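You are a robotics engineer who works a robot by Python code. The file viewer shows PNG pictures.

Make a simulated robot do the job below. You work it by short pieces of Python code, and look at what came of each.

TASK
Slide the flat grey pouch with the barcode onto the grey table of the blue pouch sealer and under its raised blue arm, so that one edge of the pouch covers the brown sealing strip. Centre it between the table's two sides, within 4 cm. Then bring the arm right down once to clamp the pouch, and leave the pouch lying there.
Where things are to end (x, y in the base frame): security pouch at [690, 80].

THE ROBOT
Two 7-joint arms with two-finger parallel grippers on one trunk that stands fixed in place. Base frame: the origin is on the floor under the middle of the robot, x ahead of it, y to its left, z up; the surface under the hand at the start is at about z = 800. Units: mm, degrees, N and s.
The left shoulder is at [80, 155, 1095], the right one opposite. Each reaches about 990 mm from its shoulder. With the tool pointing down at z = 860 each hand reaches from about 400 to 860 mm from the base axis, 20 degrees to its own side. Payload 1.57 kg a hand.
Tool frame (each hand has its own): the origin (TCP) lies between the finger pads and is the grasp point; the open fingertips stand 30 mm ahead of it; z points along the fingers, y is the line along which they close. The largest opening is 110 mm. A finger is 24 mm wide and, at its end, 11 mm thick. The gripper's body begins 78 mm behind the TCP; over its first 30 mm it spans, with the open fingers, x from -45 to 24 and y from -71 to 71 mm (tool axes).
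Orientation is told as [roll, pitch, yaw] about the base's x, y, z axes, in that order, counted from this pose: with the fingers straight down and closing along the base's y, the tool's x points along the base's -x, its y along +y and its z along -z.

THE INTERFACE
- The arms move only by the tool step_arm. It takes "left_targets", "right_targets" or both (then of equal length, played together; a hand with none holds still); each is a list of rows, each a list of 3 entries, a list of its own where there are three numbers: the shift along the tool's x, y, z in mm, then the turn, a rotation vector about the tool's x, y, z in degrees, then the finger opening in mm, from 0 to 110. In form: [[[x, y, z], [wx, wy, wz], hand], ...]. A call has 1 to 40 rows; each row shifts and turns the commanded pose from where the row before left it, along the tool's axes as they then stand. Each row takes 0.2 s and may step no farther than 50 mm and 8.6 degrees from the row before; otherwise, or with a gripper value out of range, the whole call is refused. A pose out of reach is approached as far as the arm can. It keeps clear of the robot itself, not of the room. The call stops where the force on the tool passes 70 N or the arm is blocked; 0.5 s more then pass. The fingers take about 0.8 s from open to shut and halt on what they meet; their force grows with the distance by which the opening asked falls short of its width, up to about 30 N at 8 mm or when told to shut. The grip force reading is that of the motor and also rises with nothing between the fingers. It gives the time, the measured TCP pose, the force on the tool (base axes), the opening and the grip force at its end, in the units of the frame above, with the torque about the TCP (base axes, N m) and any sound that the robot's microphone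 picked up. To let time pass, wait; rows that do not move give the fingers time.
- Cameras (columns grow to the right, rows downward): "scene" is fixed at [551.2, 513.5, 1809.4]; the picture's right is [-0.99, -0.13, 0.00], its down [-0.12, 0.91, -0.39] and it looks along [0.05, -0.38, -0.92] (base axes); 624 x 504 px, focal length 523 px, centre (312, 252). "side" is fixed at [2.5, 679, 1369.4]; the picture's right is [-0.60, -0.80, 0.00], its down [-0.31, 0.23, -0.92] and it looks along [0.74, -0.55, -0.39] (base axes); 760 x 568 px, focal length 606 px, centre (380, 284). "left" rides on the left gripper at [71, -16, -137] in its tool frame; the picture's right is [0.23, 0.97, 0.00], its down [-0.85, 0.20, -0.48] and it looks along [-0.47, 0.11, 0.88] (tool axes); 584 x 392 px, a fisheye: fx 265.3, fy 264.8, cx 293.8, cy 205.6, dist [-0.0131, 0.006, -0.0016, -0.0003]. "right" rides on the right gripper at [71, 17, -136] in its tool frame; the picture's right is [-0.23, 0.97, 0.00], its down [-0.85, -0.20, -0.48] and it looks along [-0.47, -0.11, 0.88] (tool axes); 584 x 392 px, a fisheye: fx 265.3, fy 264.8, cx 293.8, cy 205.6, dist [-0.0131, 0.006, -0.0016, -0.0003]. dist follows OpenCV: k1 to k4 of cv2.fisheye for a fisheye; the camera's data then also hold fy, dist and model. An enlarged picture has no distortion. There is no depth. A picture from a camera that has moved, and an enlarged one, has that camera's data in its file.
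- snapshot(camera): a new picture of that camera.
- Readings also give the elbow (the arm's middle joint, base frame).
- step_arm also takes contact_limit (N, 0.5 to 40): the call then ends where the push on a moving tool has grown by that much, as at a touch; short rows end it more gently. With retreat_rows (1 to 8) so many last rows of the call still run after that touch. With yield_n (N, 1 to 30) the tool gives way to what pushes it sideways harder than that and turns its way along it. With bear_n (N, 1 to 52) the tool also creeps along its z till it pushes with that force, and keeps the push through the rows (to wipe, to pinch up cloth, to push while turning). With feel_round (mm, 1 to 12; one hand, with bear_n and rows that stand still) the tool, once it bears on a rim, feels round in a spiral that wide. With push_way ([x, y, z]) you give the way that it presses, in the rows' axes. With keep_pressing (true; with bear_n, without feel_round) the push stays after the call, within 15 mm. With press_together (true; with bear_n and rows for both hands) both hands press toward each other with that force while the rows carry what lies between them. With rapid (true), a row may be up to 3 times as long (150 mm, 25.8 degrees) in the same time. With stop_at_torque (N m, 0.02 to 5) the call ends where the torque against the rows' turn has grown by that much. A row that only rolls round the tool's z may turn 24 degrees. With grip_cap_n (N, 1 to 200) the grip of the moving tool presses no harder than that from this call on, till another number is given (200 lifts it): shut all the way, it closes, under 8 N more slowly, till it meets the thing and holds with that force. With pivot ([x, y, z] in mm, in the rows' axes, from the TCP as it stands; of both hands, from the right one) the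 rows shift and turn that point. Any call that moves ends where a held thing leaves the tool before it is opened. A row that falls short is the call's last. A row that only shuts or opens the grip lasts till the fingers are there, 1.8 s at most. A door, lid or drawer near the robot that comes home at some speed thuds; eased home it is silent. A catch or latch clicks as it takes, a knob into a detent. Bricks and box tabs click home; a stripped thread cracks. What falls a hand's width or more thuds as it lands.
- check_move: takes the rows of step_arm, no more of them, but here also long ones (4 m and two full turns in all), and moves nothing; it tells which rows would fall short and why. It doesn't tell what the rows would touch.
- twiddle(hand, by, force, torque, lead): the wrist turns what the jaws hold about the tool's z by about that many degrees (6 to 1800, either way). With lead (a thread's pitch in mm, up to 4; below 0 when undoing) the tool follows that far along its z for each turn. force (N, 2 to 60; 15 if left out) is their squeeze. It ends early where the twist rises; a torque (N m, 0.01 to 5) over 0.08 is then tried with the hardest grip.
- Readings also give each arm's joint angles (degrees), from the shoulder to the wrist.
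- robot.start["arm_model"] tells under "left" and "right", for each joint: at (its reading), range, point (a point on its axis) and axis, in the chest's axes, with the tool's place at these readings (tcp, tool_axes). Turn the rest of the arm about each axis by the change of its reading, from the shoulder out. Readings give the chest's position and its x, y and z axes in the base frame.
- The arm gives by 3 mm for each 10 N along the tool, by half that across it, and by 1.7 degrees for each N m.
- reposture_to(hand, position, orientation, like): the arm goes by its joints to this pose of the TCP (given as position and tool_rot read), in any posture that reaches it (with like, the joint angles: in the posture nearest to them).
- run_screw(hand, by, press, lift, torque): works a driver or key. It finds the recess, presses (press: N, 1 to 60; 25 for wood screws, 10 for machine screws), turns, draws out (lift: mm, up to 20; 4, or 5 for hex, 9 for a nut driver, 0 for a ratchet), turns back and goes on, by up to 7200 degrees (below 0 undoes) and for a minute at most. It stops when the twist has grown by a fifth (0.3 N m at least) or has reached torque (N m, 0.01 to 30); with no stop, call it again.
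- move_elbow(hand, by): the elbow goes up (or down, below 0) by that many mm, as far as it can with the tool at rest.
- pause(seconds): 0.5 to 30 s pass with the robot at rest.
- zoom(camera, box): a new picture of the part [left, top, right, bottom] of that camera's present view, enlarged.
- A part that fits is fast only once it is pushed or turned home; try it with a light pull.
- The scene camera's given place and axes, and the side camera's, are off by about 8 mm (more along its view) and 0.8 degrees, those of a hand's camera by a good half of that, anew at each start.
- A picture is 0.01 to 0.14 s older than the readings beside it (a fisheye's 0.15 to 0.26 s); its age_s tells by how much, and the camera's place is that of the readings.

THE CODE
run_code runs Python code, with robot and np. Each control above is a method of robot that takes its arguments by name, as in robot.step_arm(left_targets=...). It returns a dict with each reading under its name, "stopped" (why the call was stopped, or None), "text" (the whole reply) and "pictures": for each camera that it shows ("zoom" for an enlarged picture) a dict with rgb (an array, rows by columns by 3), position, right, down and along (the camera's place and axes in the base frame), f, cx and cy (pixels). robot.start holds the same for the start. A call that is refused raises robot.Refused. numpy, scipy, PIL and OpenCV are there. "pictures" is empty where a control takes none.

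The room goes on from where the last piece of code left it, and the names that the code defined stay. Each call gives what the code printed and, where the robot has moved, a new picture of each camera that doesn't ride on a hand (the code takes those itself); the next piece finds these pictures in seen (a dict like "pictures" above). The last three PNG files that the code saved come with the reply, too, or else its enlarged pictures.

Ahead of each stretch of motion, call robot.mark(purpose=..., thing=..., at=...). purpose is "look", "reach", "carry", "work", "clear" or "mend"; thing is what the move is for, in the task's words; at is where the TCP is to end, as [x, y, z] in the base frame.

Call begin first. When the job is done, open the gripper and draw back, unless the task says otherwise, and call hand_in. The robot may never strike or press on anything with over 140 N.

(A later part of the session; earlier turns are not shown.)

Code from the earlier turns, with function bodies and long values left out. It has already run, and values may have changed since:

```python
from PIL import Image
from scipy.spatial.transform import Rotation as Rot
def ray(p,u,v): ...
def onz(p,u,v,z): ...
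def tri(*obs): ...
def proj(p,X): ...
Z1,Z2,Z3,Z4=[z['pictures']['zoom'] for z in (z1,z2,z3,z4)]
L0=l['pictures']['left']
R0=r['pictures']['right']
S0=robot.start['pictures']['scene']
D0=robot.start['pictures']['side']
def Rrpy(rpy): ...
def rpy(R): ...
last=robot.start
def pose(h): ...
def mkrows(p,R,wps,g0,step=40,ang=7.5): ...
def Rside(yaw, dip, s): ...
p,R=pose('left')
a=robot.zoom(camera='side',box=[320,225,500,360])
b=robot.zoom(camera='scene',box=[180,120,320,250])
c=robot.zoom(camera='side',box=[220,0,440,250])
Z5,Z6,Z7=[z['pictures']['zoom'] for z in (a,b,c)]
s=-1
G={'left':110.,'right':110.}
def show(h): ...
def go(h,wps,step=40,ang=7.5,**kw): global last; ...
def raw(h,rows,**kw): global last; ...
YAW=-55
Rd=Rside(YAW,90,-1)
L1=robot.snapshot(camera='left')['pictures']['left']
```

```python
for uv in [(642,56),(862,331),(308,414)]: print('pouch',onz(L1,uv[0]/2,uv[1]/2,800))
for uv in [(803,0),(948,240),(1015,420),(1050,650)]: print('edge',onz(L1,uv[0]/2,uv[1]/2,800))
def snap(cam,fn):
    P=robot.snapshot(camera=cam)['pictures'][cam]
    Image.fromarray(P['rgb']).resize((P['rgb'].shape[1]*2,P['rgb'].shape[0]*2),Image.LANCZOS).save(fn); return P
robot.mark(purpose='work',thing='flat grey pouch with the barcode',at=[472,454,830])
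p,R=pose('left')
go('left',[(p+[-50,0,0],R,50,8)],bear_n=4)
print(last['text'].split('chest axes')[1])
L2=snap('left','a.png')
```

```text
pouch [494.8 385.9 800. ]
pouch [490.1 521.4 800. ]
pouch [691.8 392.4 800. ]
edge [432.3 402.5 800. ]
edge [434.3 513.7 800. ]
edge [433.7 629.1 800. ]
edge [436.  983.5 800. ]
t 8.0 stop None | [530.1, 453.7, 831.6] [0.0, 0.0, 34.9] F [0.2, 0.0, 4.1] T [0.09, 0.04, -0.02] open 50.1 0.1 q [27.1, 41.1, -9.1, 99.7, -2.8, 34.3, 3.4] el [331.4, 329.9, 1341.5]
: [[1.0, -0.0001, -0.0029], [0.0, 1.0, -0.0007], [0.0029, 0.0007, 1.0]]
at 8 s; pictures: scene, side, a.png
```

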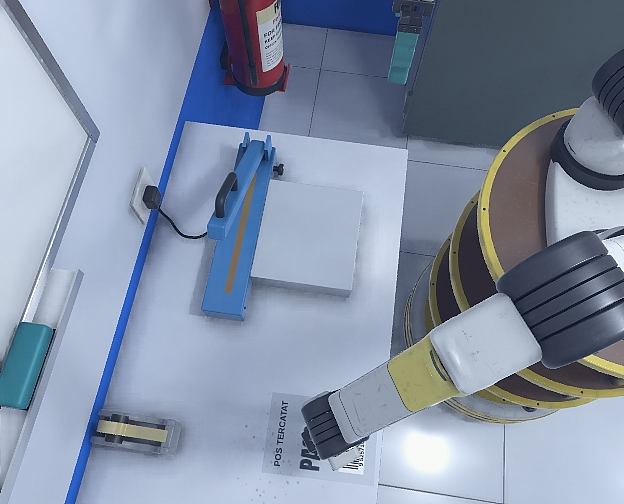

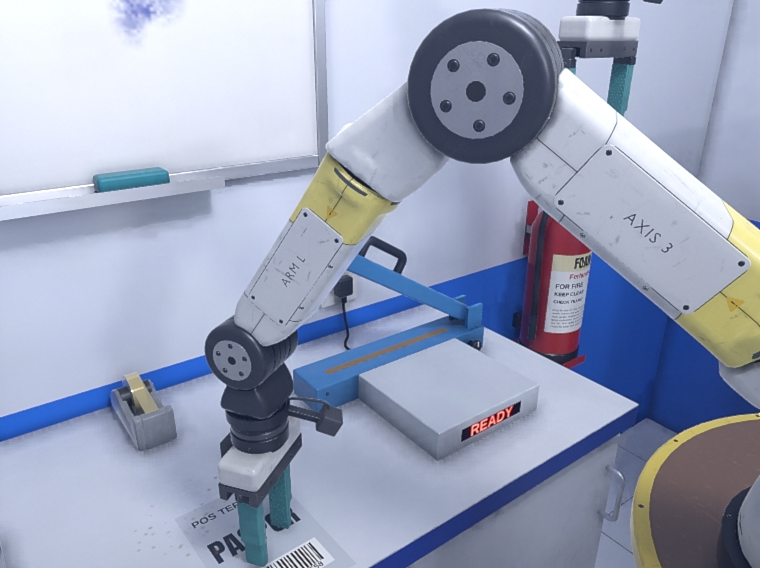

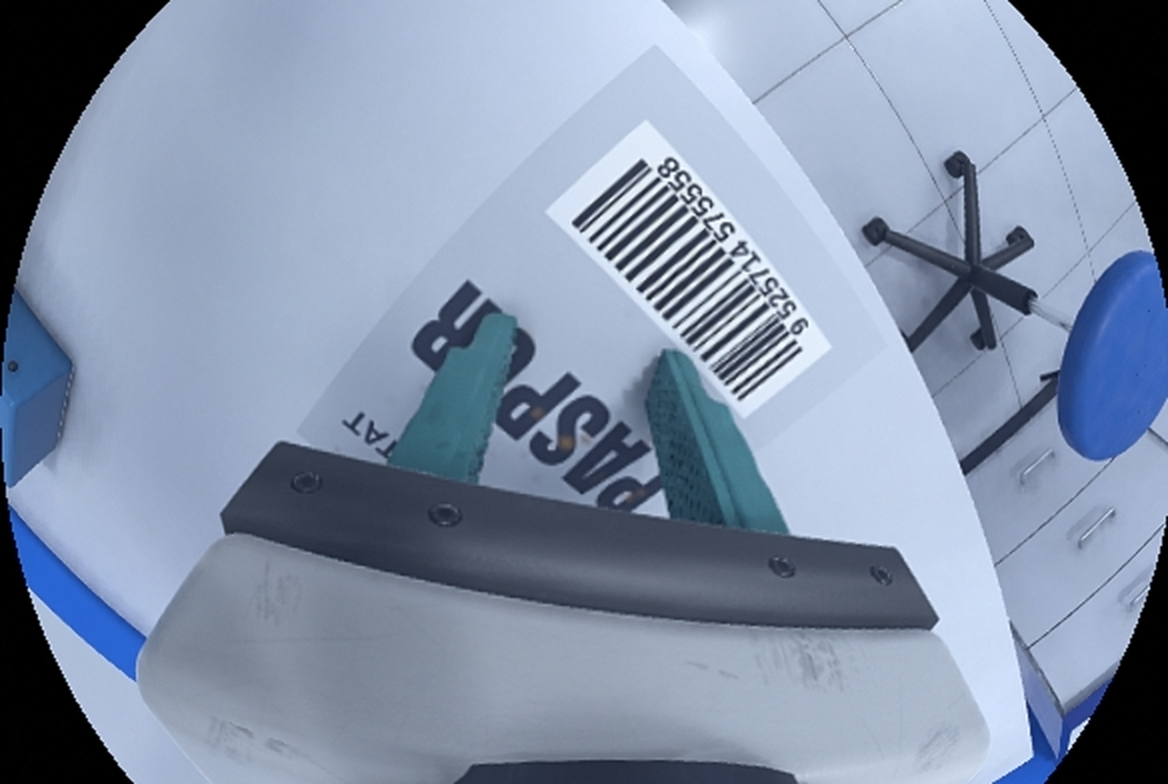

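```python
for uv in [(656,44),(888,345),(297,431)]: print('pouch',onz(L2,uv[0]/2,uv[1]/2,800))
p,R=pose('left')
go('left',[(p+[-55,0,0],R,50,8)],bear_n=4)
L3=snap('left','a.png')
a=robot.zoom(camera='scene',box=[270,370,440,504]);Z8=a['pictures']['zoom'];Image.fromarray(Z8['rgb']).save('b.png')
a=robot.zoom(camera='right',box=[420,30,540,150]);Z9=a['pictures']['zoom'];Image.fromarray(Z9['rgb']).save('c.png')
```

```text
pouch [443.  387.4 800. ]
pouch [438.6 521.5 800. ]
pouch [637.2 393.7 800. ]
t 9.8 stop None | [475.6, 452.6, 830.6] [0.0, 0.0, 34.8] F [1.5, -0.3, 5.1] T [0.04, 0.02, 0.0] open 50.1 0.1 q [29.9, 36.7, -9.4, 109.2, -3.4, 28.8, 0.6] el [303.6, 338.0, 1360.1]
at 10 s; pictures: scene, side, a.png, b.png, c.png
```

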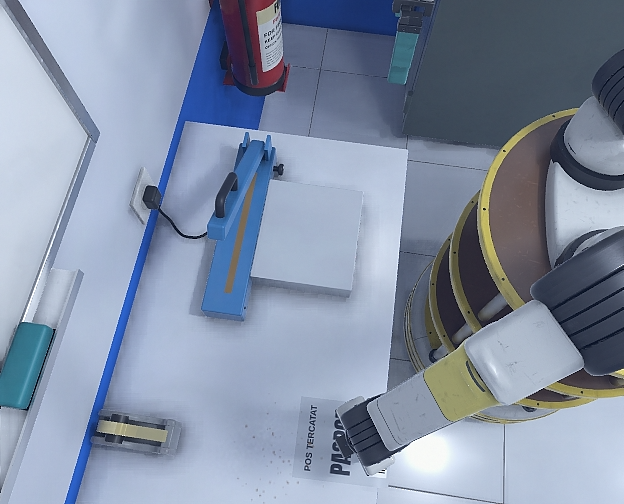

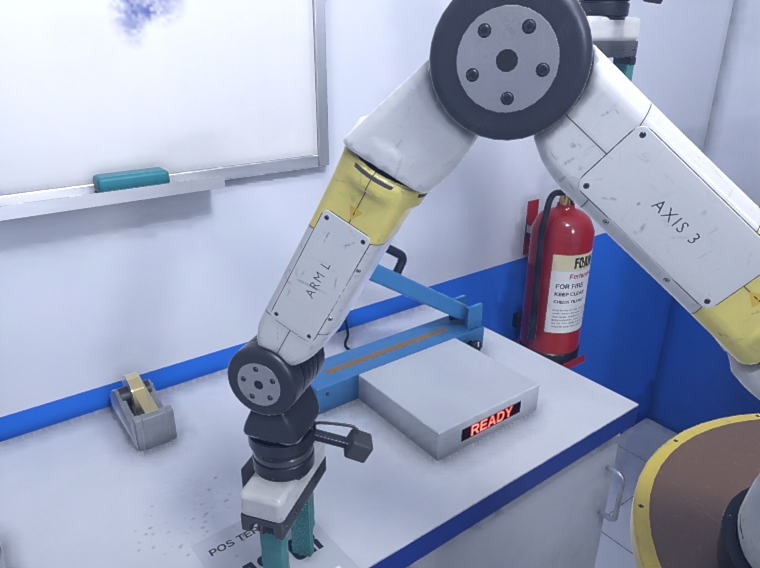

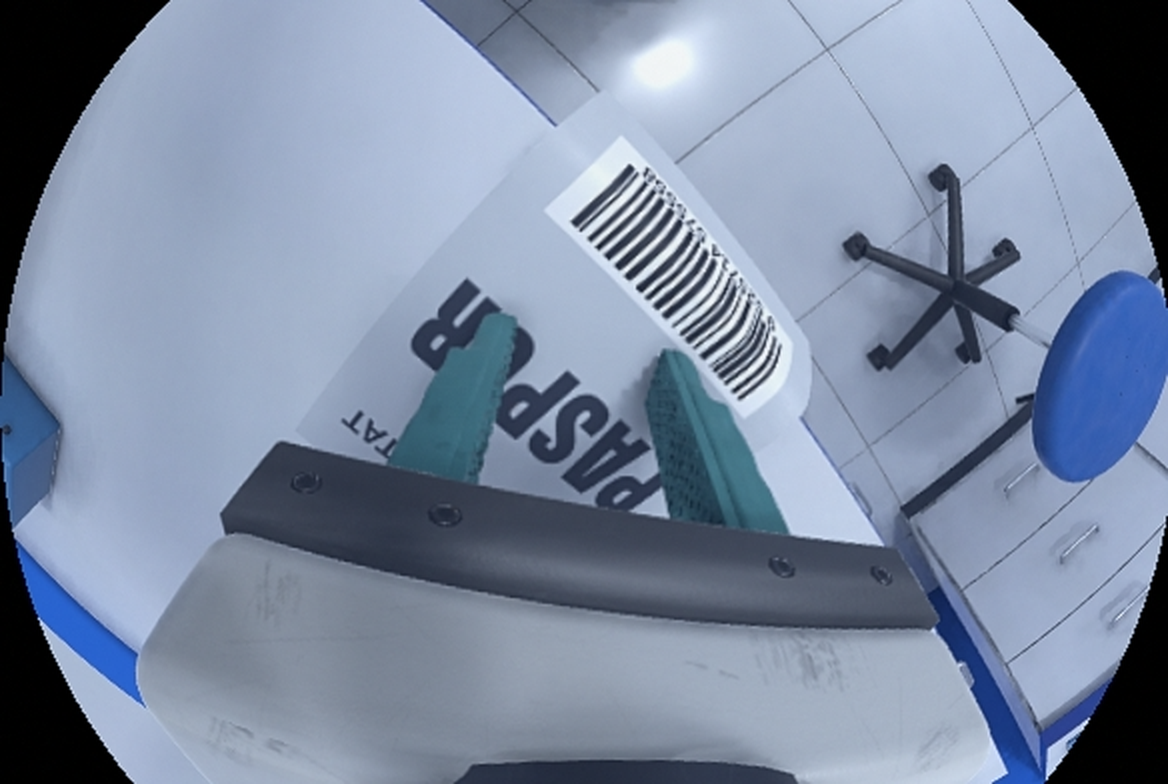

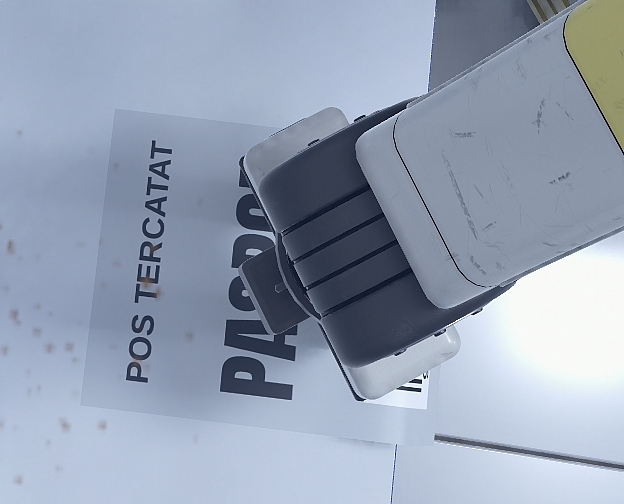

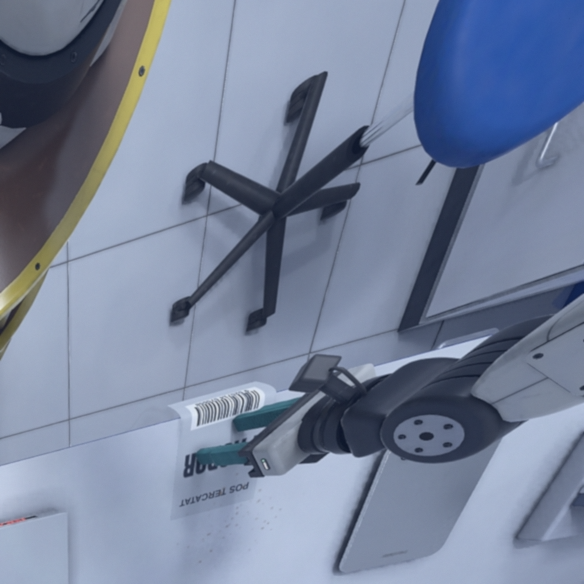

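```python
a=robot.zoom(camera='right',box=[446,96,490,132]);Z10=a['pictures']['zoom'];Image.fromarray(Z10['rgb']).save('a.png')
a=robot.zoom(camera='left',box=[250,25,440,240]);Z11=a['pictures']['zoom'];Image.fromarray(Z11['rgb']).save('b.png')
a=robot.zoom(camera='side',box=[310,330,420,410]);Z12=a['pictures']['zoom'];Image.fromarray(Z12['rgb']).save('c.png')
print(tri((L3,303,44),(Z9,167,406)))
print(onz(Z8,433,447,780),onz(Z8,397,444,800),onz(Z8,81,405,800),onz(Z8,116,109,800))
```

```text
(array([408. , 383.3, 751.5]), array([3.7, 3.7]))
[412.3 524.2 780. ] [432.2 525.  800. ] [584.9 528.1 800. ] [587.6 388.4 800. ]
at 10 s; pictures: a.png, b.png, c.png
```

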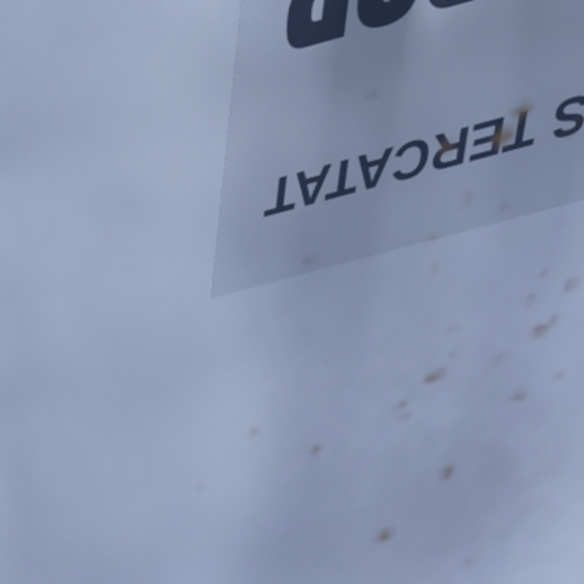

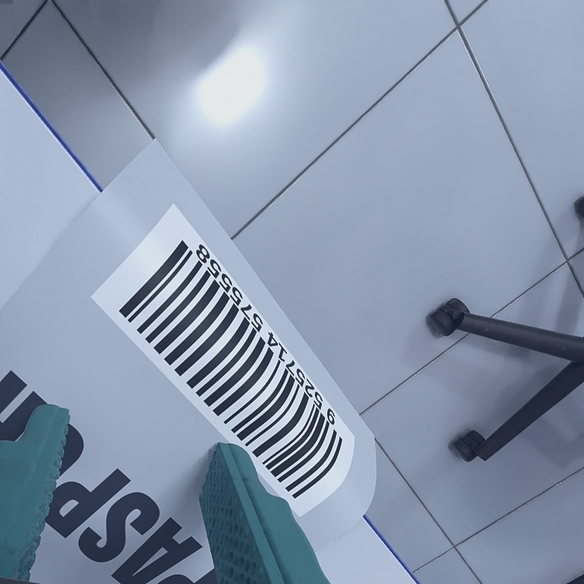

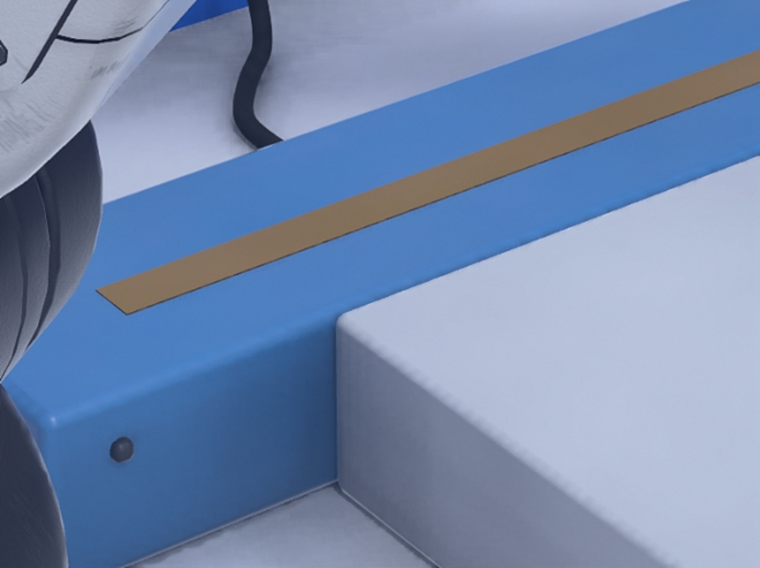

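```python
def onplane(p,u,v,ax,val):
    o,d=ray(p,u,v); return o+d*(val-o[ax])/d[ax]
print(Z11['position'])
for z in (790,780,770,765,760): print(onz(Z11,155,138,z))
print(onz(Z11,102,191,800),onz(Z11,364,516,800))
y0=onz(Z11,364,516,800)[1]
for uv in [(364,516),(373,500),(377,478),(376,455),(374,435)]: print(onplane(Z11,*uv,1,y0-0.5))
a=robot.zoom(camera='right',box=[448,58,492,94]);Z10=a['pictures']['zoom'];Image.fromarray(Z10['rgb']).save('a.png')
a=robot.zoom(camera='side',box=[400,380,660,568]);Z13=a['pictures']['zoom'];Image.fromarray(Z13['rgb']).save('b.png')
a=robot.zoom(camera='scene',box=[350,450,420,504]);Z14=a['pictures']['zoom'];Image.fromarray(Z14['rgb']).save('c.png')
```

```text
[425.9 397.2 967.1]
[410.7 386.1 790. ]
[409.9 385.5 780. ]
[409.  384.8 770. ]
[408.6 384.5 765. ]
[408.2 384.2 760. ]
[430.  386.1 800. ] [430.  521.9 800. ]
[430.  521.4 800.7]
[424.2 521.4 795.7]
[418.1 521.4 785.7]
[412.7 521.4 772.3]
[407.8 521.4 759. ]
at 10 s; pictures: a.png, b.png, c.png
```

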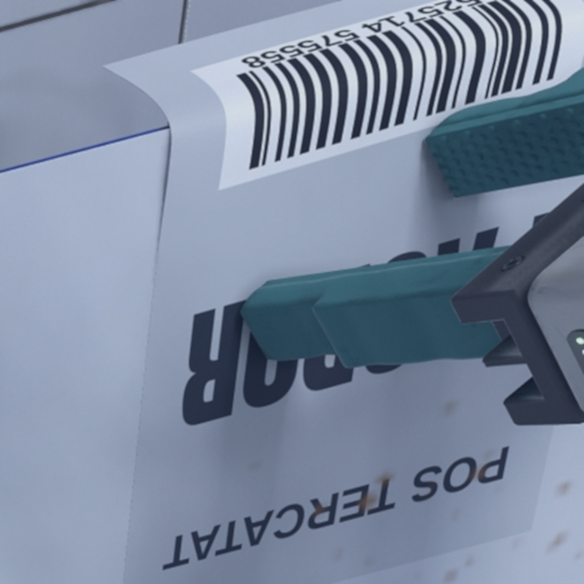

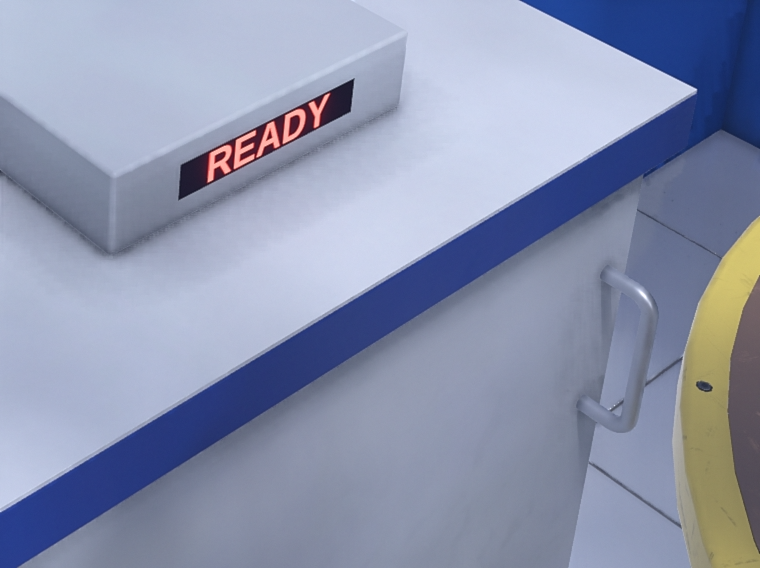

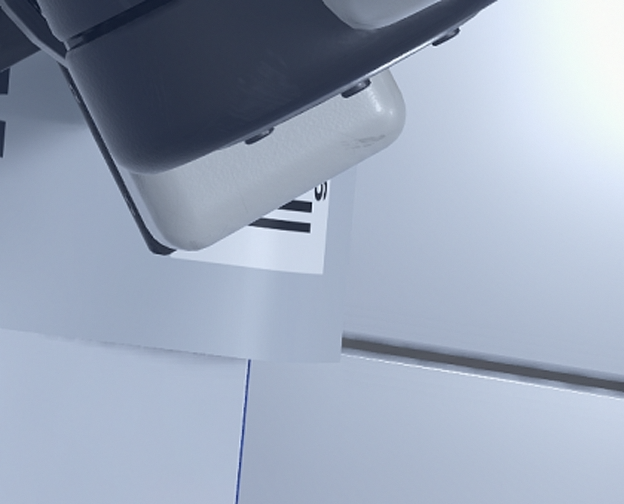

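```python
robot.mark(purpose='mend',thing='flat grey pouch with the barcode',at=[495,453,830])
p,R=pose('left')
go('left',[(p+[20,0,0],R,50,7)],bear_n=4)
a=robot.zoom(camera='right',box=[448,58,492,94]);Z10=a['pictures']['zoom'];Image.fromarray(Z10['rgb']).save('a.png')
a=robot.zoom(camera='left',box=[250,10,460,240]);Z11=a['pictures']['zoom'];Image.fromarray(Z11['rgb']).save('b.png')
a=robot.zoom(camera='scene',box=[270,370,440,504]);Z8=a['pictures']['zoom'];Image.fromarray(Z8['rgb']).save('c.png')
```

```text
t 10.9 stop None | [493.7, 453.5, 831.7] [0.0, 0.2, 34.9] F [-0.6, 0.2, 3.2] T [-0.01, 0.04, -0.01] open 50.1 0.1 q [28.9, 38.2, -9.3, 105.9, -3.1, 31.0, 1.5] el [314.5, 334.7, 1352.0]
at 11 s; pictures: scene, side, a.png, b.png, c.png
```

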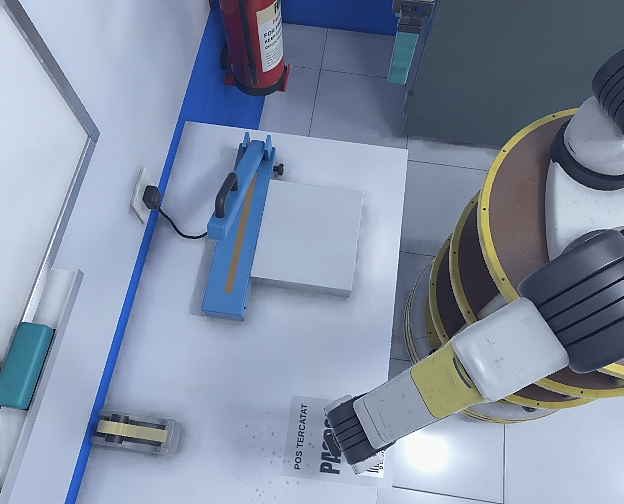

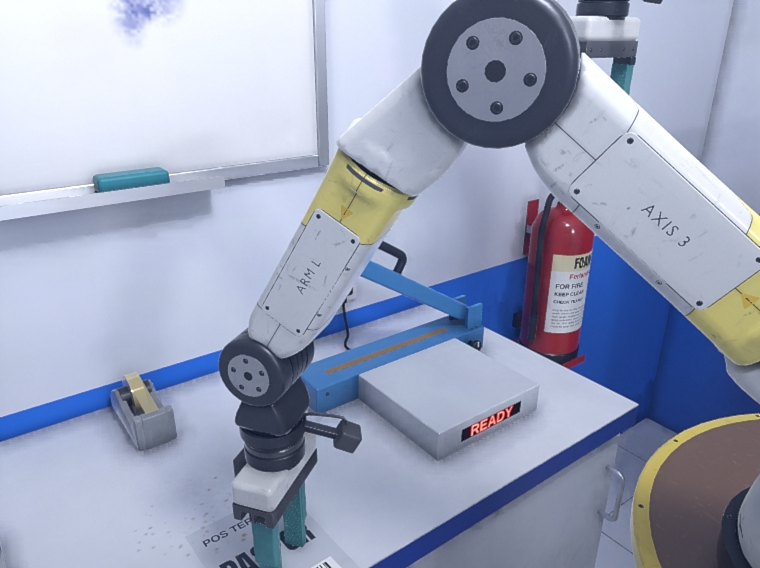

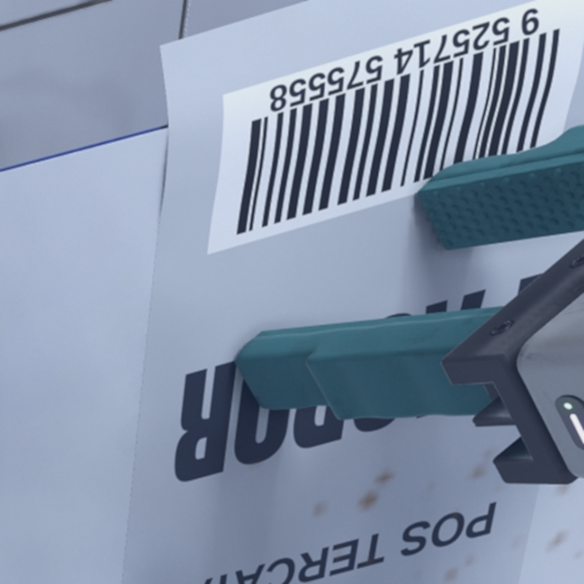

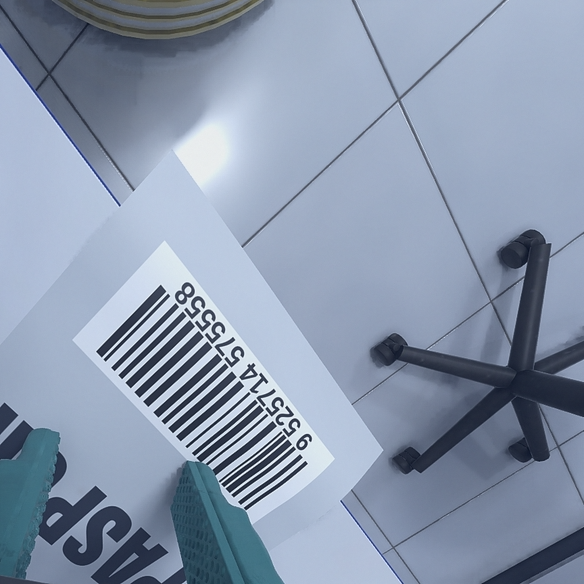

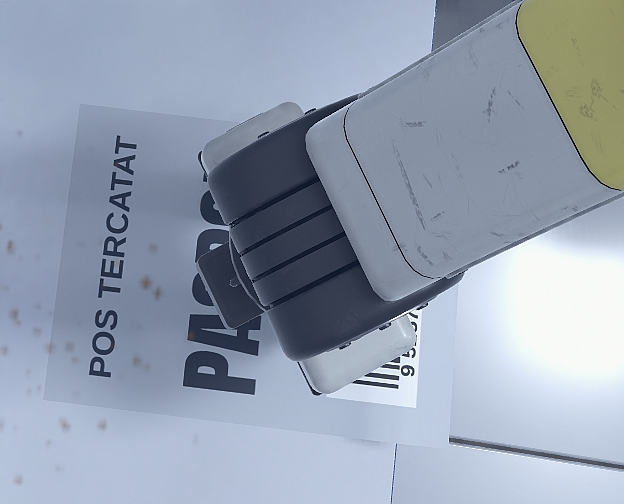

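```python
print(onz(Z11,119,205,800),onz(Z11,341,501,800))
y0=onz(Z11,341,501,800)[1]
print(onplane(Z11,383,450,1,y0-0.5),onz(Z11,172,148,788))
print(onz(Z8,449,445,788),onz(Z8,397,444,800),onz(Z8,45,399,800),onz(Z8,80,104,800))
def Rg(head,pitch): return Rot.from_euler('y',pitch,degrees=True).as_matrix()@Rside(head,0,-1)
def T(tip,R,g,*a): return (np.array(tip,float)-30*R[:,2],R,g)+a
p,R=pose('left')
for head in (0,-10,-20,-25):
    wps=[(p+[-5,0,30],R,50),T([420,462,850],Rg(head,55),50),T([380,470,825],Rg(head,20),50),T([385,468,800],Rg(head,0),50),T([424,454,800],Rg(head,0),50),
         T([470,445,900],Rg(head,15),0),T([560,400,1050],Rg(head,40),0),T([660,80,1050],Rg(head,45),0),T([590,80,940],Rg(head,50),0),T([575,80,875],Rg(head,45),0),T([610,80,865],Rg(head,40),0),T([575,80,870],Rg(head,55),20)]
    rows=mkrows(p,R,wps,50,step=60,ang=15)
    print(head,len(rows),robot.check_move(left_targets=rows)['text'])
```

```text
[434.9 386.6 800. ] [435.  523.2 800. ]
[409.3 522.7 787.7] [411.9 385.8 788. ]
[405.8 522.2 788. ] [432.2 525.  800. ] [602.5 527.8 800. ] [606.2 388.4 800. ]
0 32 every row is in reach
-10 32 every row is in reach
-20 32 every row is in reach
-25 32 every row is in reach
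at 11 s; pictures: scene, side
```

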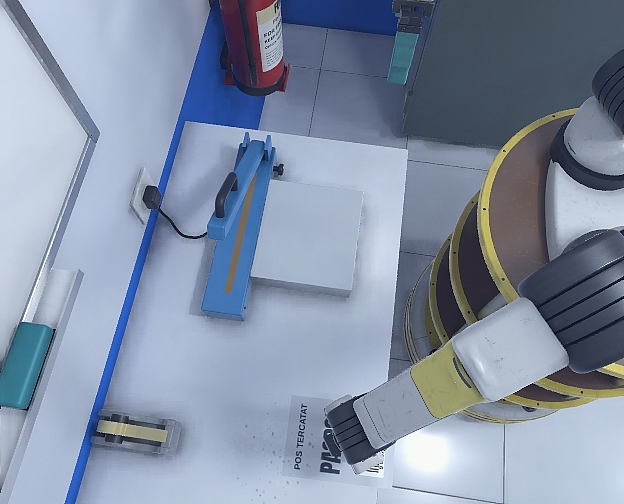

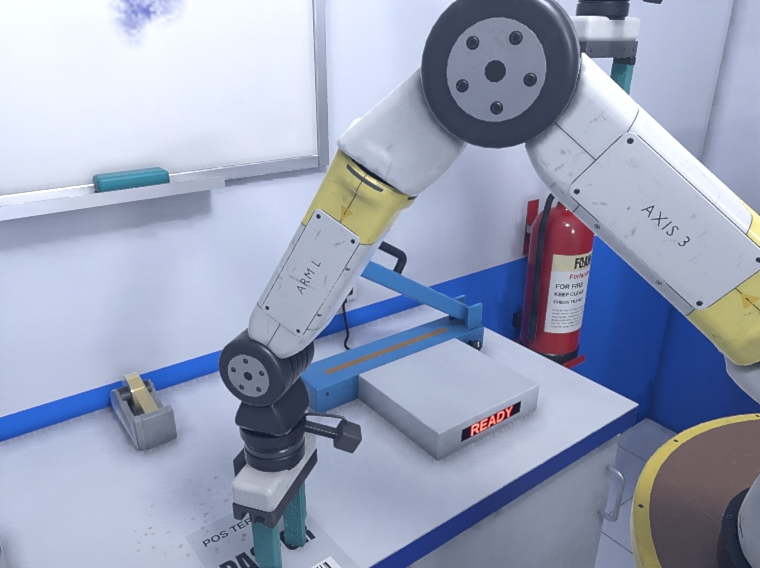

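```python
HEAD=-15
p,R=pose('left')
end=T([392,463,800],Rg(HEAD,0),50)
robot.mark(purpose='reach',thing='flat grey pouch with the barcode',at=T([425,454,800],Rg(HEAD,0),50)[0].round().tolist())
wps=[(p+[-2,0,25],R,50,15),T([420,462,850],Rg(HEAD,55),50),T([384,466,822],Rg(HEAD,20),50),T([386,465,800],Rg(HEAD,0),50),end]
rows=mkrows(p,R,wps,50,30,6)
print(len(rows),robot.check_move(left_targets=rows)['text'])
go('left',wps,step=30,ang=6)
L4=snap('left','a.png')
a=robot.zoom(camera='right',box=[440,40,500,94]);Z10=a['pictures']['zoom'];Image.fromarray(Z10['rgb']).save('b.png')
a=robot.zoom(camera='scene',box=[330,390,460,495]);Z8=a['pictures']['zoom'];Image.fromarray(Z8['rgb']).save('c.png')
```

```text
24 every row is in reach
t 16.1 stop None | [363.5, 470.5, 797.4] [-89.9, -0.1, 74.9] F [0.3, -0.7, -0.1] T [0.01, -0.03, -0.01] open 50.1 0.1 q [116.7, 78.6, 37.7, 111.4, 53.8, 53.1, -83.0] el [-79.6, 514.4, 1084.3]
at 16 s; pictures: scene, side, a.png, b.png, c.png
```

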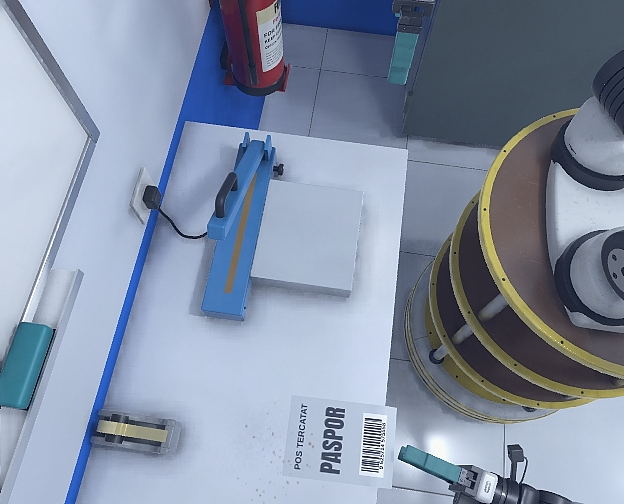

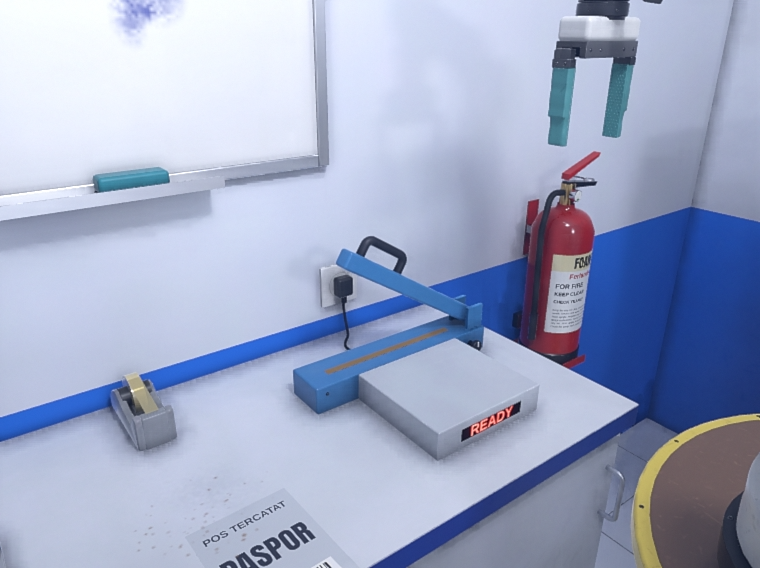

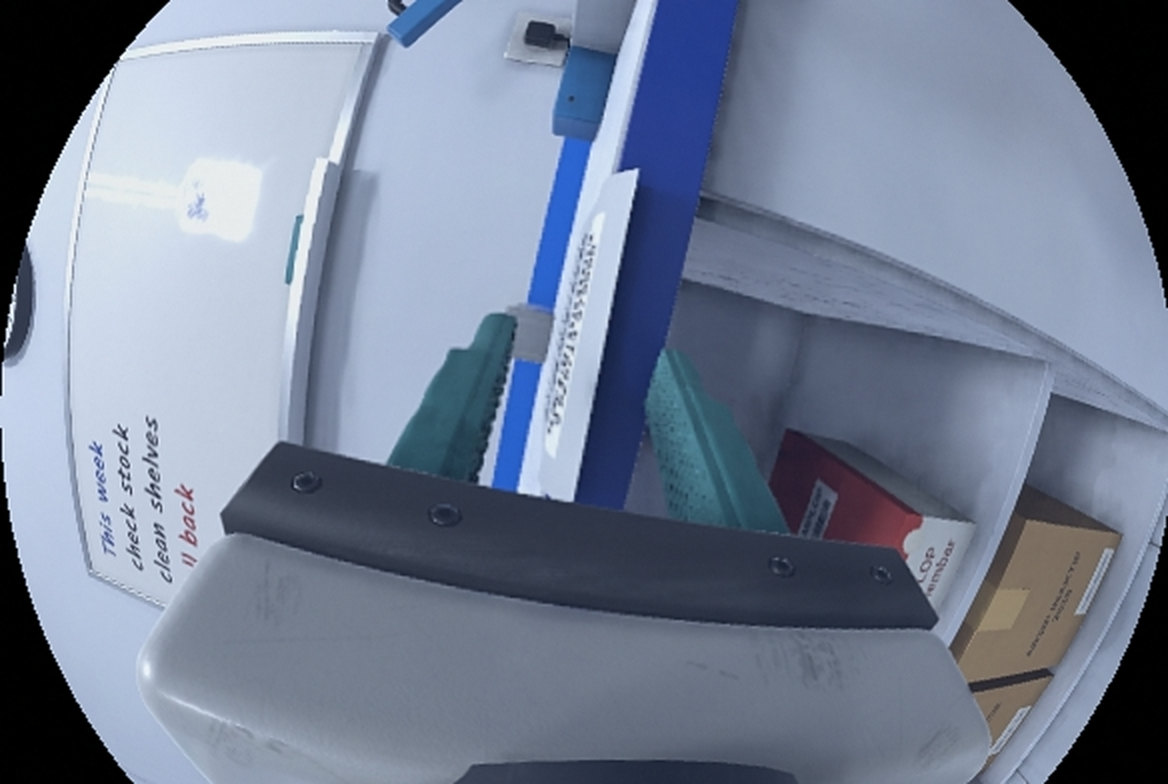

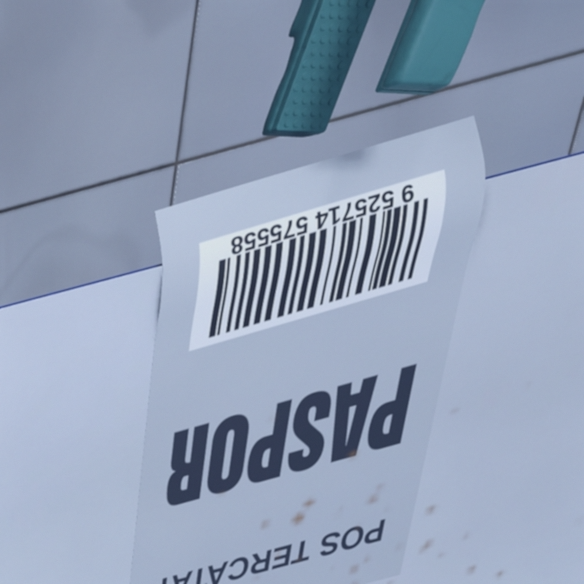

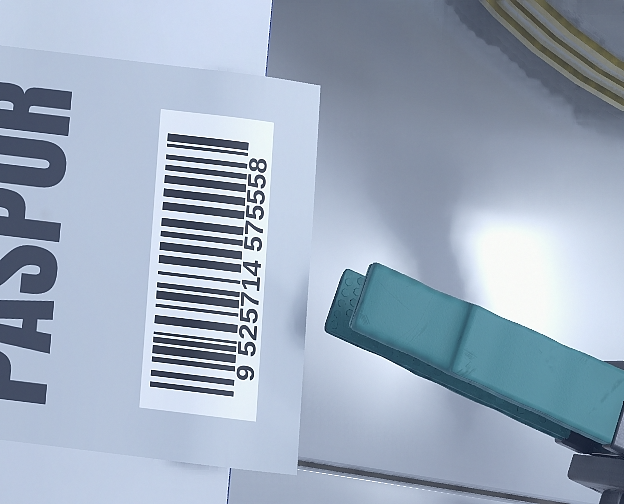

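```python
print('lower',onz(Z8,324,330,772),onz(Z8,345,268,772),'upper',onz(Z8,350,327,828),onz(Z8,372,262,828))
print('edge',onz(Z8,266,77,800),onz(Z8,230,467,800),'flap',onz(Z8,321,85,790),onz(Z8,297,474,788))
p,R=pose('left');print(p+30*R[:,2],p+30*R[:,2]-12*R[:,0],p+30*R[:,2]+12*R[:,0])
print(onplane(L4,639/2,169/2,1,385),onplane(L4,622/2,171/2,1,385), onplane(L4,600/2,360/2,0,408),onplane(L4,655/2,0,0,432))
```

```text
lower [397.7 472.1 772. ] [391.2 448.7 772. ] upper [396.7 472.  828. ] [390.1 448.8 828. ]
edge [430.5 385.  800. ] [432.7 524.5 800. ] flap [407.8 383.9 790. ] [406.5 523.7 788. ]
[392.5 462.7 797.3] [395.6 474.3 797.4] [389.3 451.1 797.3]
[418.3 385.  791.9] [428.9 385.  797.4] [408.  461.6 791.2] [432.  296.6 800.5]
at 16 s; pictures: none, as the robot has not moved
```

```python
go('left',[T([423.5,455,801],Rg(HEAD,0),42,5)],contact_limit=4)
if not last['stopped']:
    raw('left',[[[0,0,0],[0,0,0],g] for g in (28,14,0,0)])
L5=snap('left','a.png')
a=robot.zoom(camera='right',box=[440,50,500,104]);Z10=a['pictures']['zoom'];Image.fromarray(Z10['rgb']).save('b.png')
a=robot.zoom(camera='scene',box=[330,390,460,495]);Z8=a['pictures']['zoom'];Image.fromarray(Z8['rgb']).save('c.png')
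```

```text
t 18.2 stop None | [393.4, 464.0, 802.1] [-90.1, 0.1, 75.0] F [-0.5, -0.7, 0.9] T [-0.03, 0.02, -0.01] open 40.8 0.0 q [114.5, 79.8, 40.2, 112.2, 56.8, 49.7, -84.5] el [-59.2, 522.8, 1077.0]
t 19.8 stop None | [393.2, 464.0, 802.3] [-89.9, -0.2, 75.1] F [-0.6, 0.0, 0.9] T [0.02, 0.03, 0.0] open 1.4 29.5 q [114.6, 79.6, 40.3, 112.4, 56.9, 49.4, -84.7] el [-60.1, 524.5, 1077.9]
at 20 s; pictures: scene, side, a.png, b.png, c.png
```

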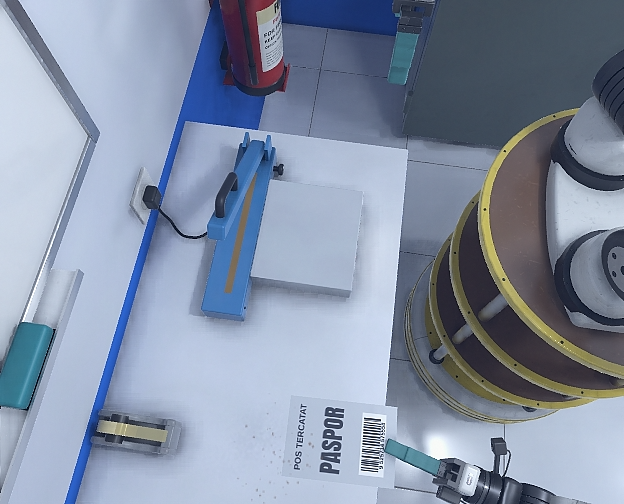

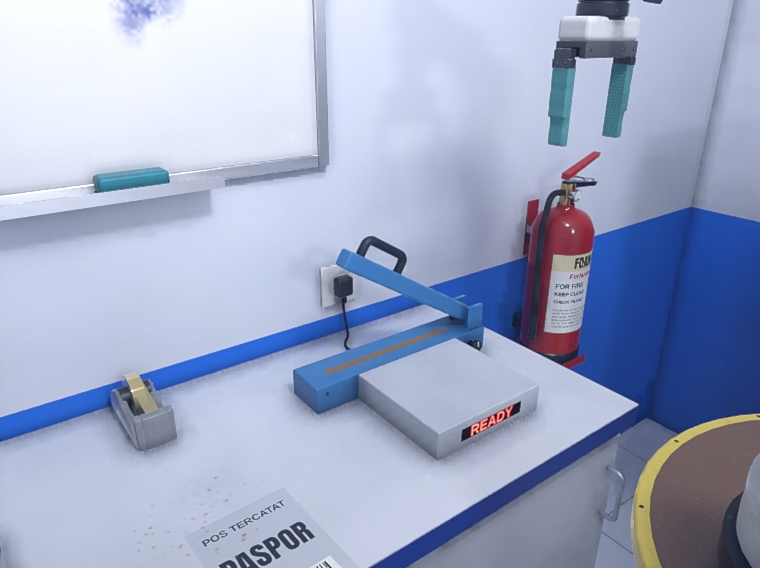

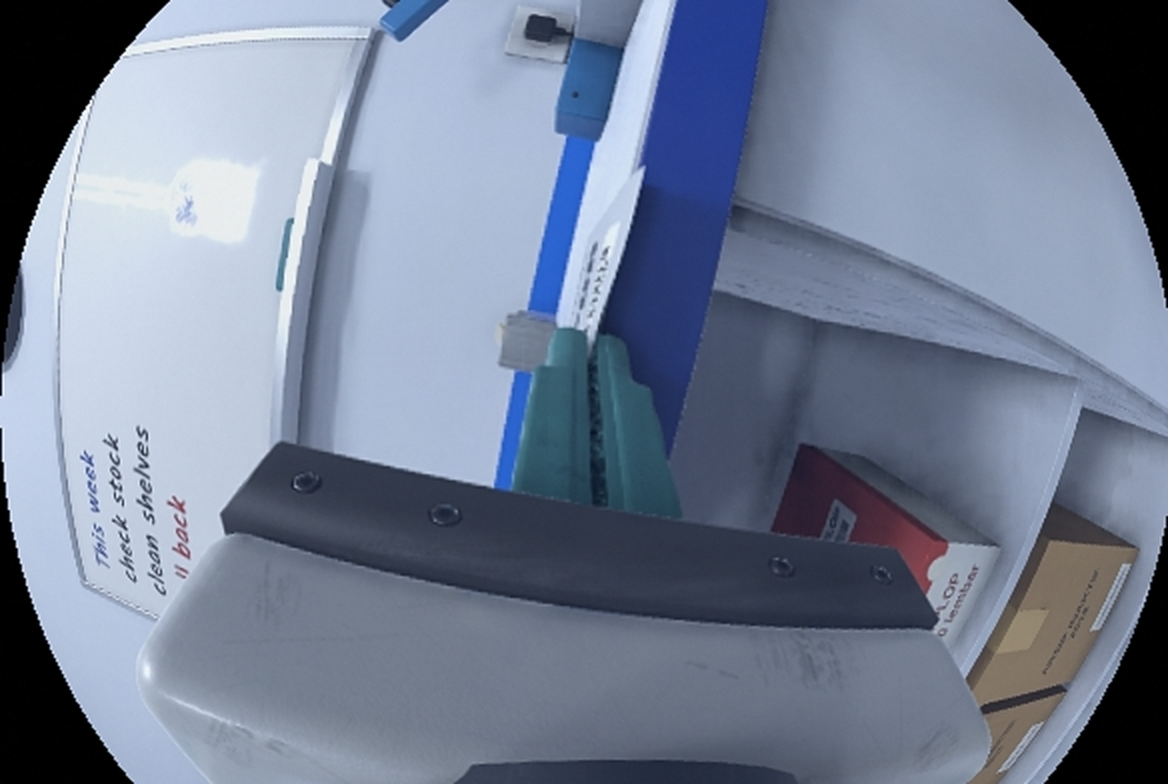

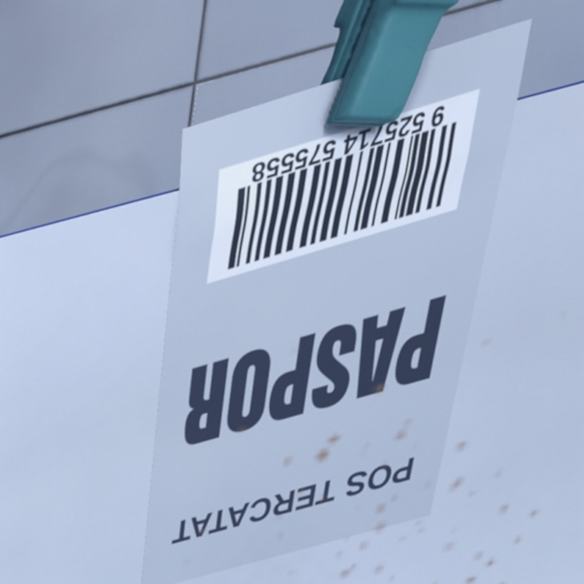

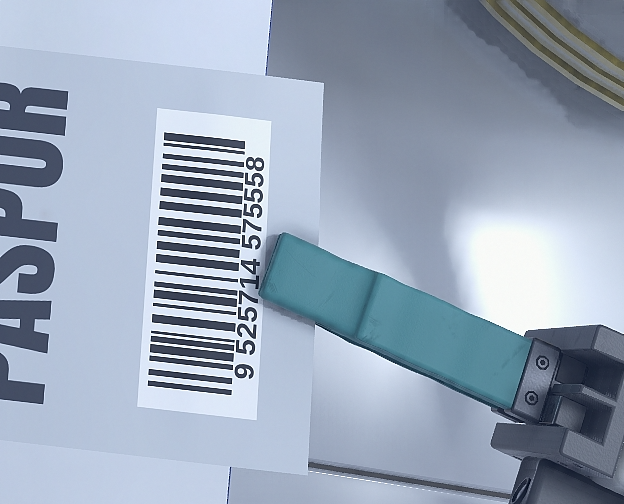

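```python
robot.mark(purpose='carry',thing='flat grey pouch with the barcode',at=T([607,80,865],Rg(HEAD,40),0)[0].round().tolist())
p,R=pose('left')
wps=[(p+[-1,0,24],R,0,12),T([450,452,900],Rg(HEAD,15),0),T([510,440,975],Rg(HEAD,30),0),T([560,400,1045],Rg(HEAD,40),0)]
w2=[T([645,80,1055],Rg(HEAD,45),0),T([590,80,940],Rg(HEAD,50),0),T([575,80,875],Rg(HEAD,45),0),T([610,80,865],Rg(HEAD,40),0),T([575,80,870],Rg(HEAD,55),20)]
print(robot.check_move(left_targets=mkrows(p,R,wps+w2,0,40,8))['text'])
go('left',wps,step=20,ang=4)
L5=snap('left','a.png')
```

```text
every row is in reach
t 24.1 stop None | [536.9, 407.3, 1063.0] [-51.2, 9.6, 78.7] F [-0.5, 0.1, 0.3] T [-0.01, -0.07, -0.04] open 1.4 29.7 q [89.2, 17.0, 49.2, 120.9, 59.7, 31.3, -13.8] el [110.6, 347.5, 1436.1]
at 24 s; pictures: scene, side, a.png
```

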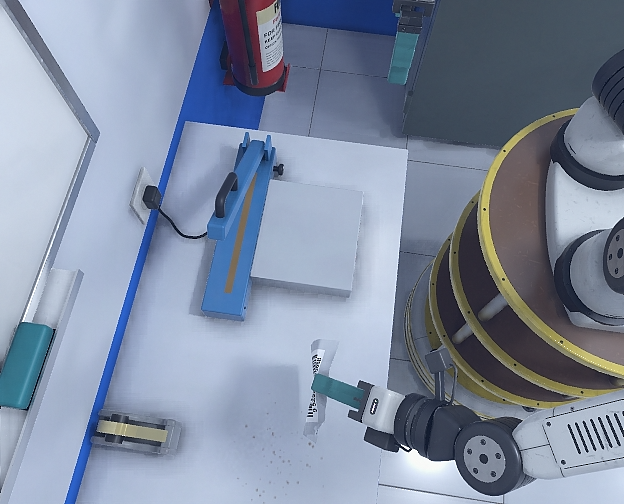

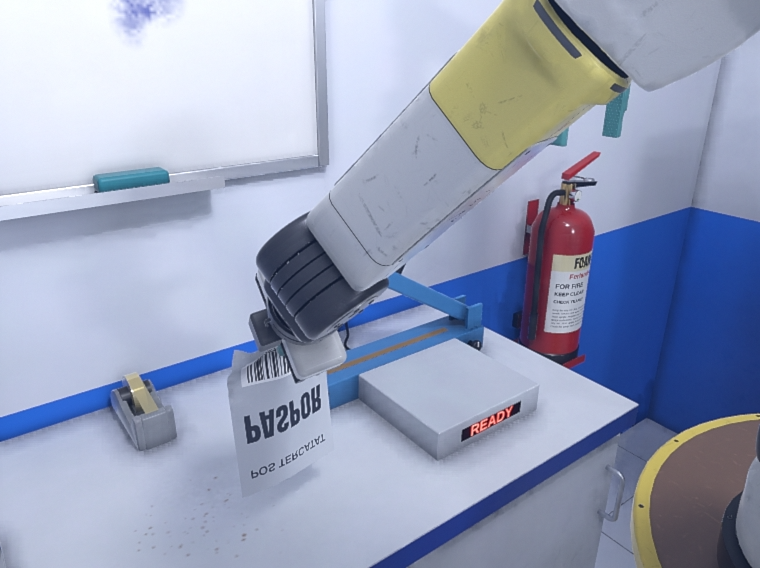

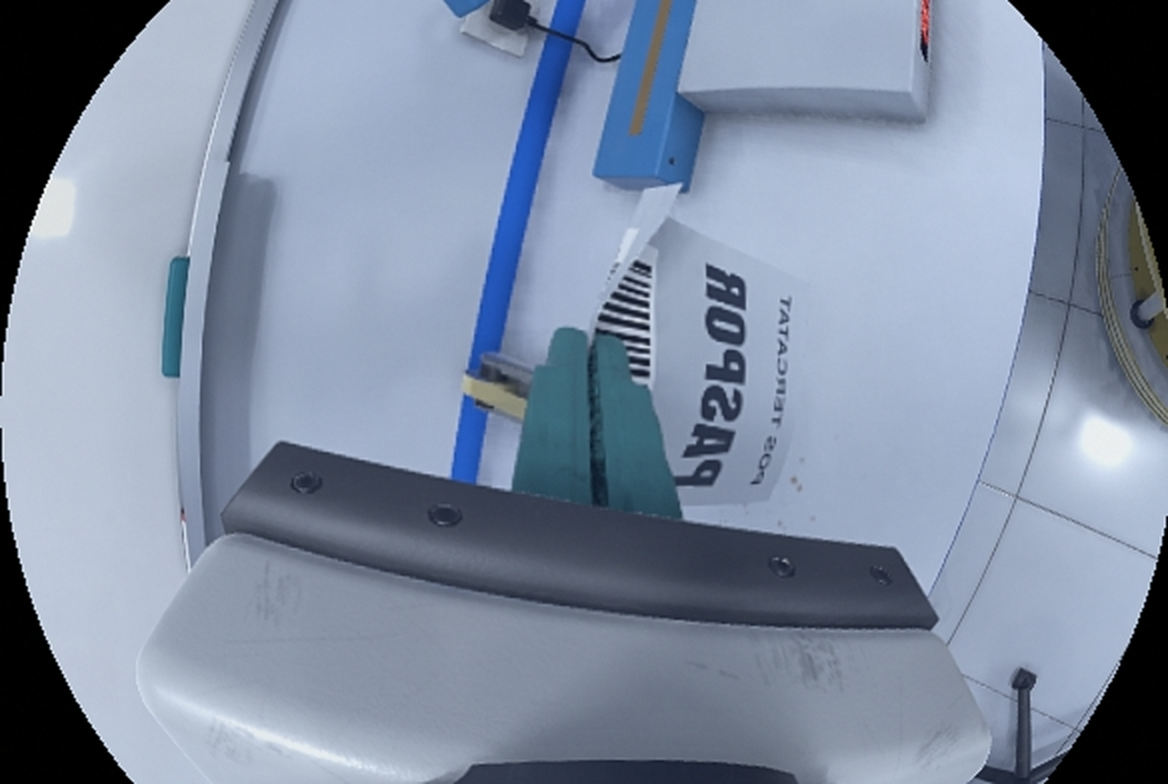

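```python
D1=seen['side'];S1=seen['scene']
print('bottom',tri((D1,331,455),(L5,808/2,280/2)),tri((D1,242,497),(L5,769/2,502/2)))
b1=onz(L5,924/2,122/2,800);b2=onz(L5,705/2,112/2,800);print(b1,b2)
print(onplane(L5,912/2,92/2,1,b1[1]),onplane(L5,680/2,93/2,1,b2[1]))
b=onz(Z13,115,254,800);print('side',b,onplane(Z13,114,178,0,b[0]))
b=onz(Z12,338,482,800);print('side',b,onplane(Z12,339,316,0,b[0]))
b=onz(Z1,466,411,800);print('scene',b,onplane(Z1,470,393,1,b[1]))
for uv in [(470,393),(494,178),(290,152),(249,364),(191,400),(206,402),(263,139)]: print(onz(Z1,*uv,850))
for uv in [(628,135),(641,136),(660,0),(673,0)]: print('strip L',onz(L5,uv[0]/2,uv[1]/2,850))
a=robot.zoom(camera='right',box=[280,85,420,240]);Z15=a['pictures']['zoom'];Image.fromarray(Z15['rgb']).save('a.png')
```

```text
bottom (array([583.5, 329.9, 832.6]), array([1.1, 1.1])) (array([552.6, 474.8, 860.8]), array([1., 1.]))
[527.5 185.  800. ] [729.9 184.  800. ]
[526.5 185.  844.5] [728.6 184.  840.6]
side [516.5 191.3 800. ] [516.5 194.3 846.5]
side [715.4 193.6 800. ] [715.4 192.6 846.2]
scene [517.5 183.5 800. ] [517.4 183.5 851.8]
[517.4 182.9 850. ]
[517.  -34.7 850. ]
[714.3 -37.  850. ]
[715. 182. 850.]
[759.5 221.9 850. ]
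[746.1 222.  850. ]
[742.6 -47.8 850. ]
strip L [769.1 228.3 850. ]
strip L [753.  229.9 850. ]
strip L [771.   75.5 850. ]
strip L [754.1  79.5 850. ]
at 25 s; pictures: a.png
```

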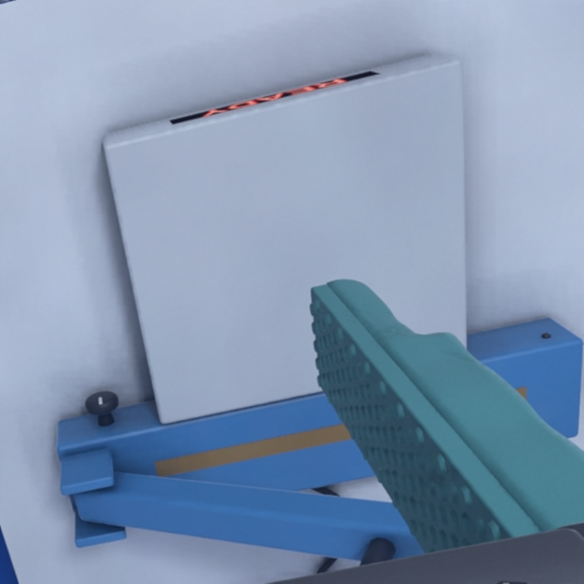

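```python
go('left',[T([566,380,1052],Rg(HEAD,40),0,10),T([655,130,1058],Rg(HEAD,44),0,25),T([672,90,1052],Rg(HEAD,45),0,15),T([675,78,1045],Rg(HEAD,45),0,7)],step=25,ang=4)
L5=snap('left','a.png')
a=robot.zoom(camera='side',box=[290,220,560,470]);Z16=a['pictures']['zoom'];Image.fromarray(Z16['rgb']).save('b.png')
a=robot.zoom(camera='scene',box=[170,110,390,340]);Z17=a['pictures']['zoom'];Image.fromarray(Z17['rgb']).save('c.png')
```

```text
t 30.4 stop None | [654.4, 85.0, 1066.5] [-46.1, 10.6, 78.9] F [-0.4, -0.1, 0.6] T [-0.05, -0.01, 0.02] open 1.4 30.6 q [28.6, 19.1, 38.0, 122.0, 69.9, -5.4, 10.9] el [230.5, 266.2, 1441.5]
at 31 s; pictures: scene, side, a.png, b.png, c.png
```

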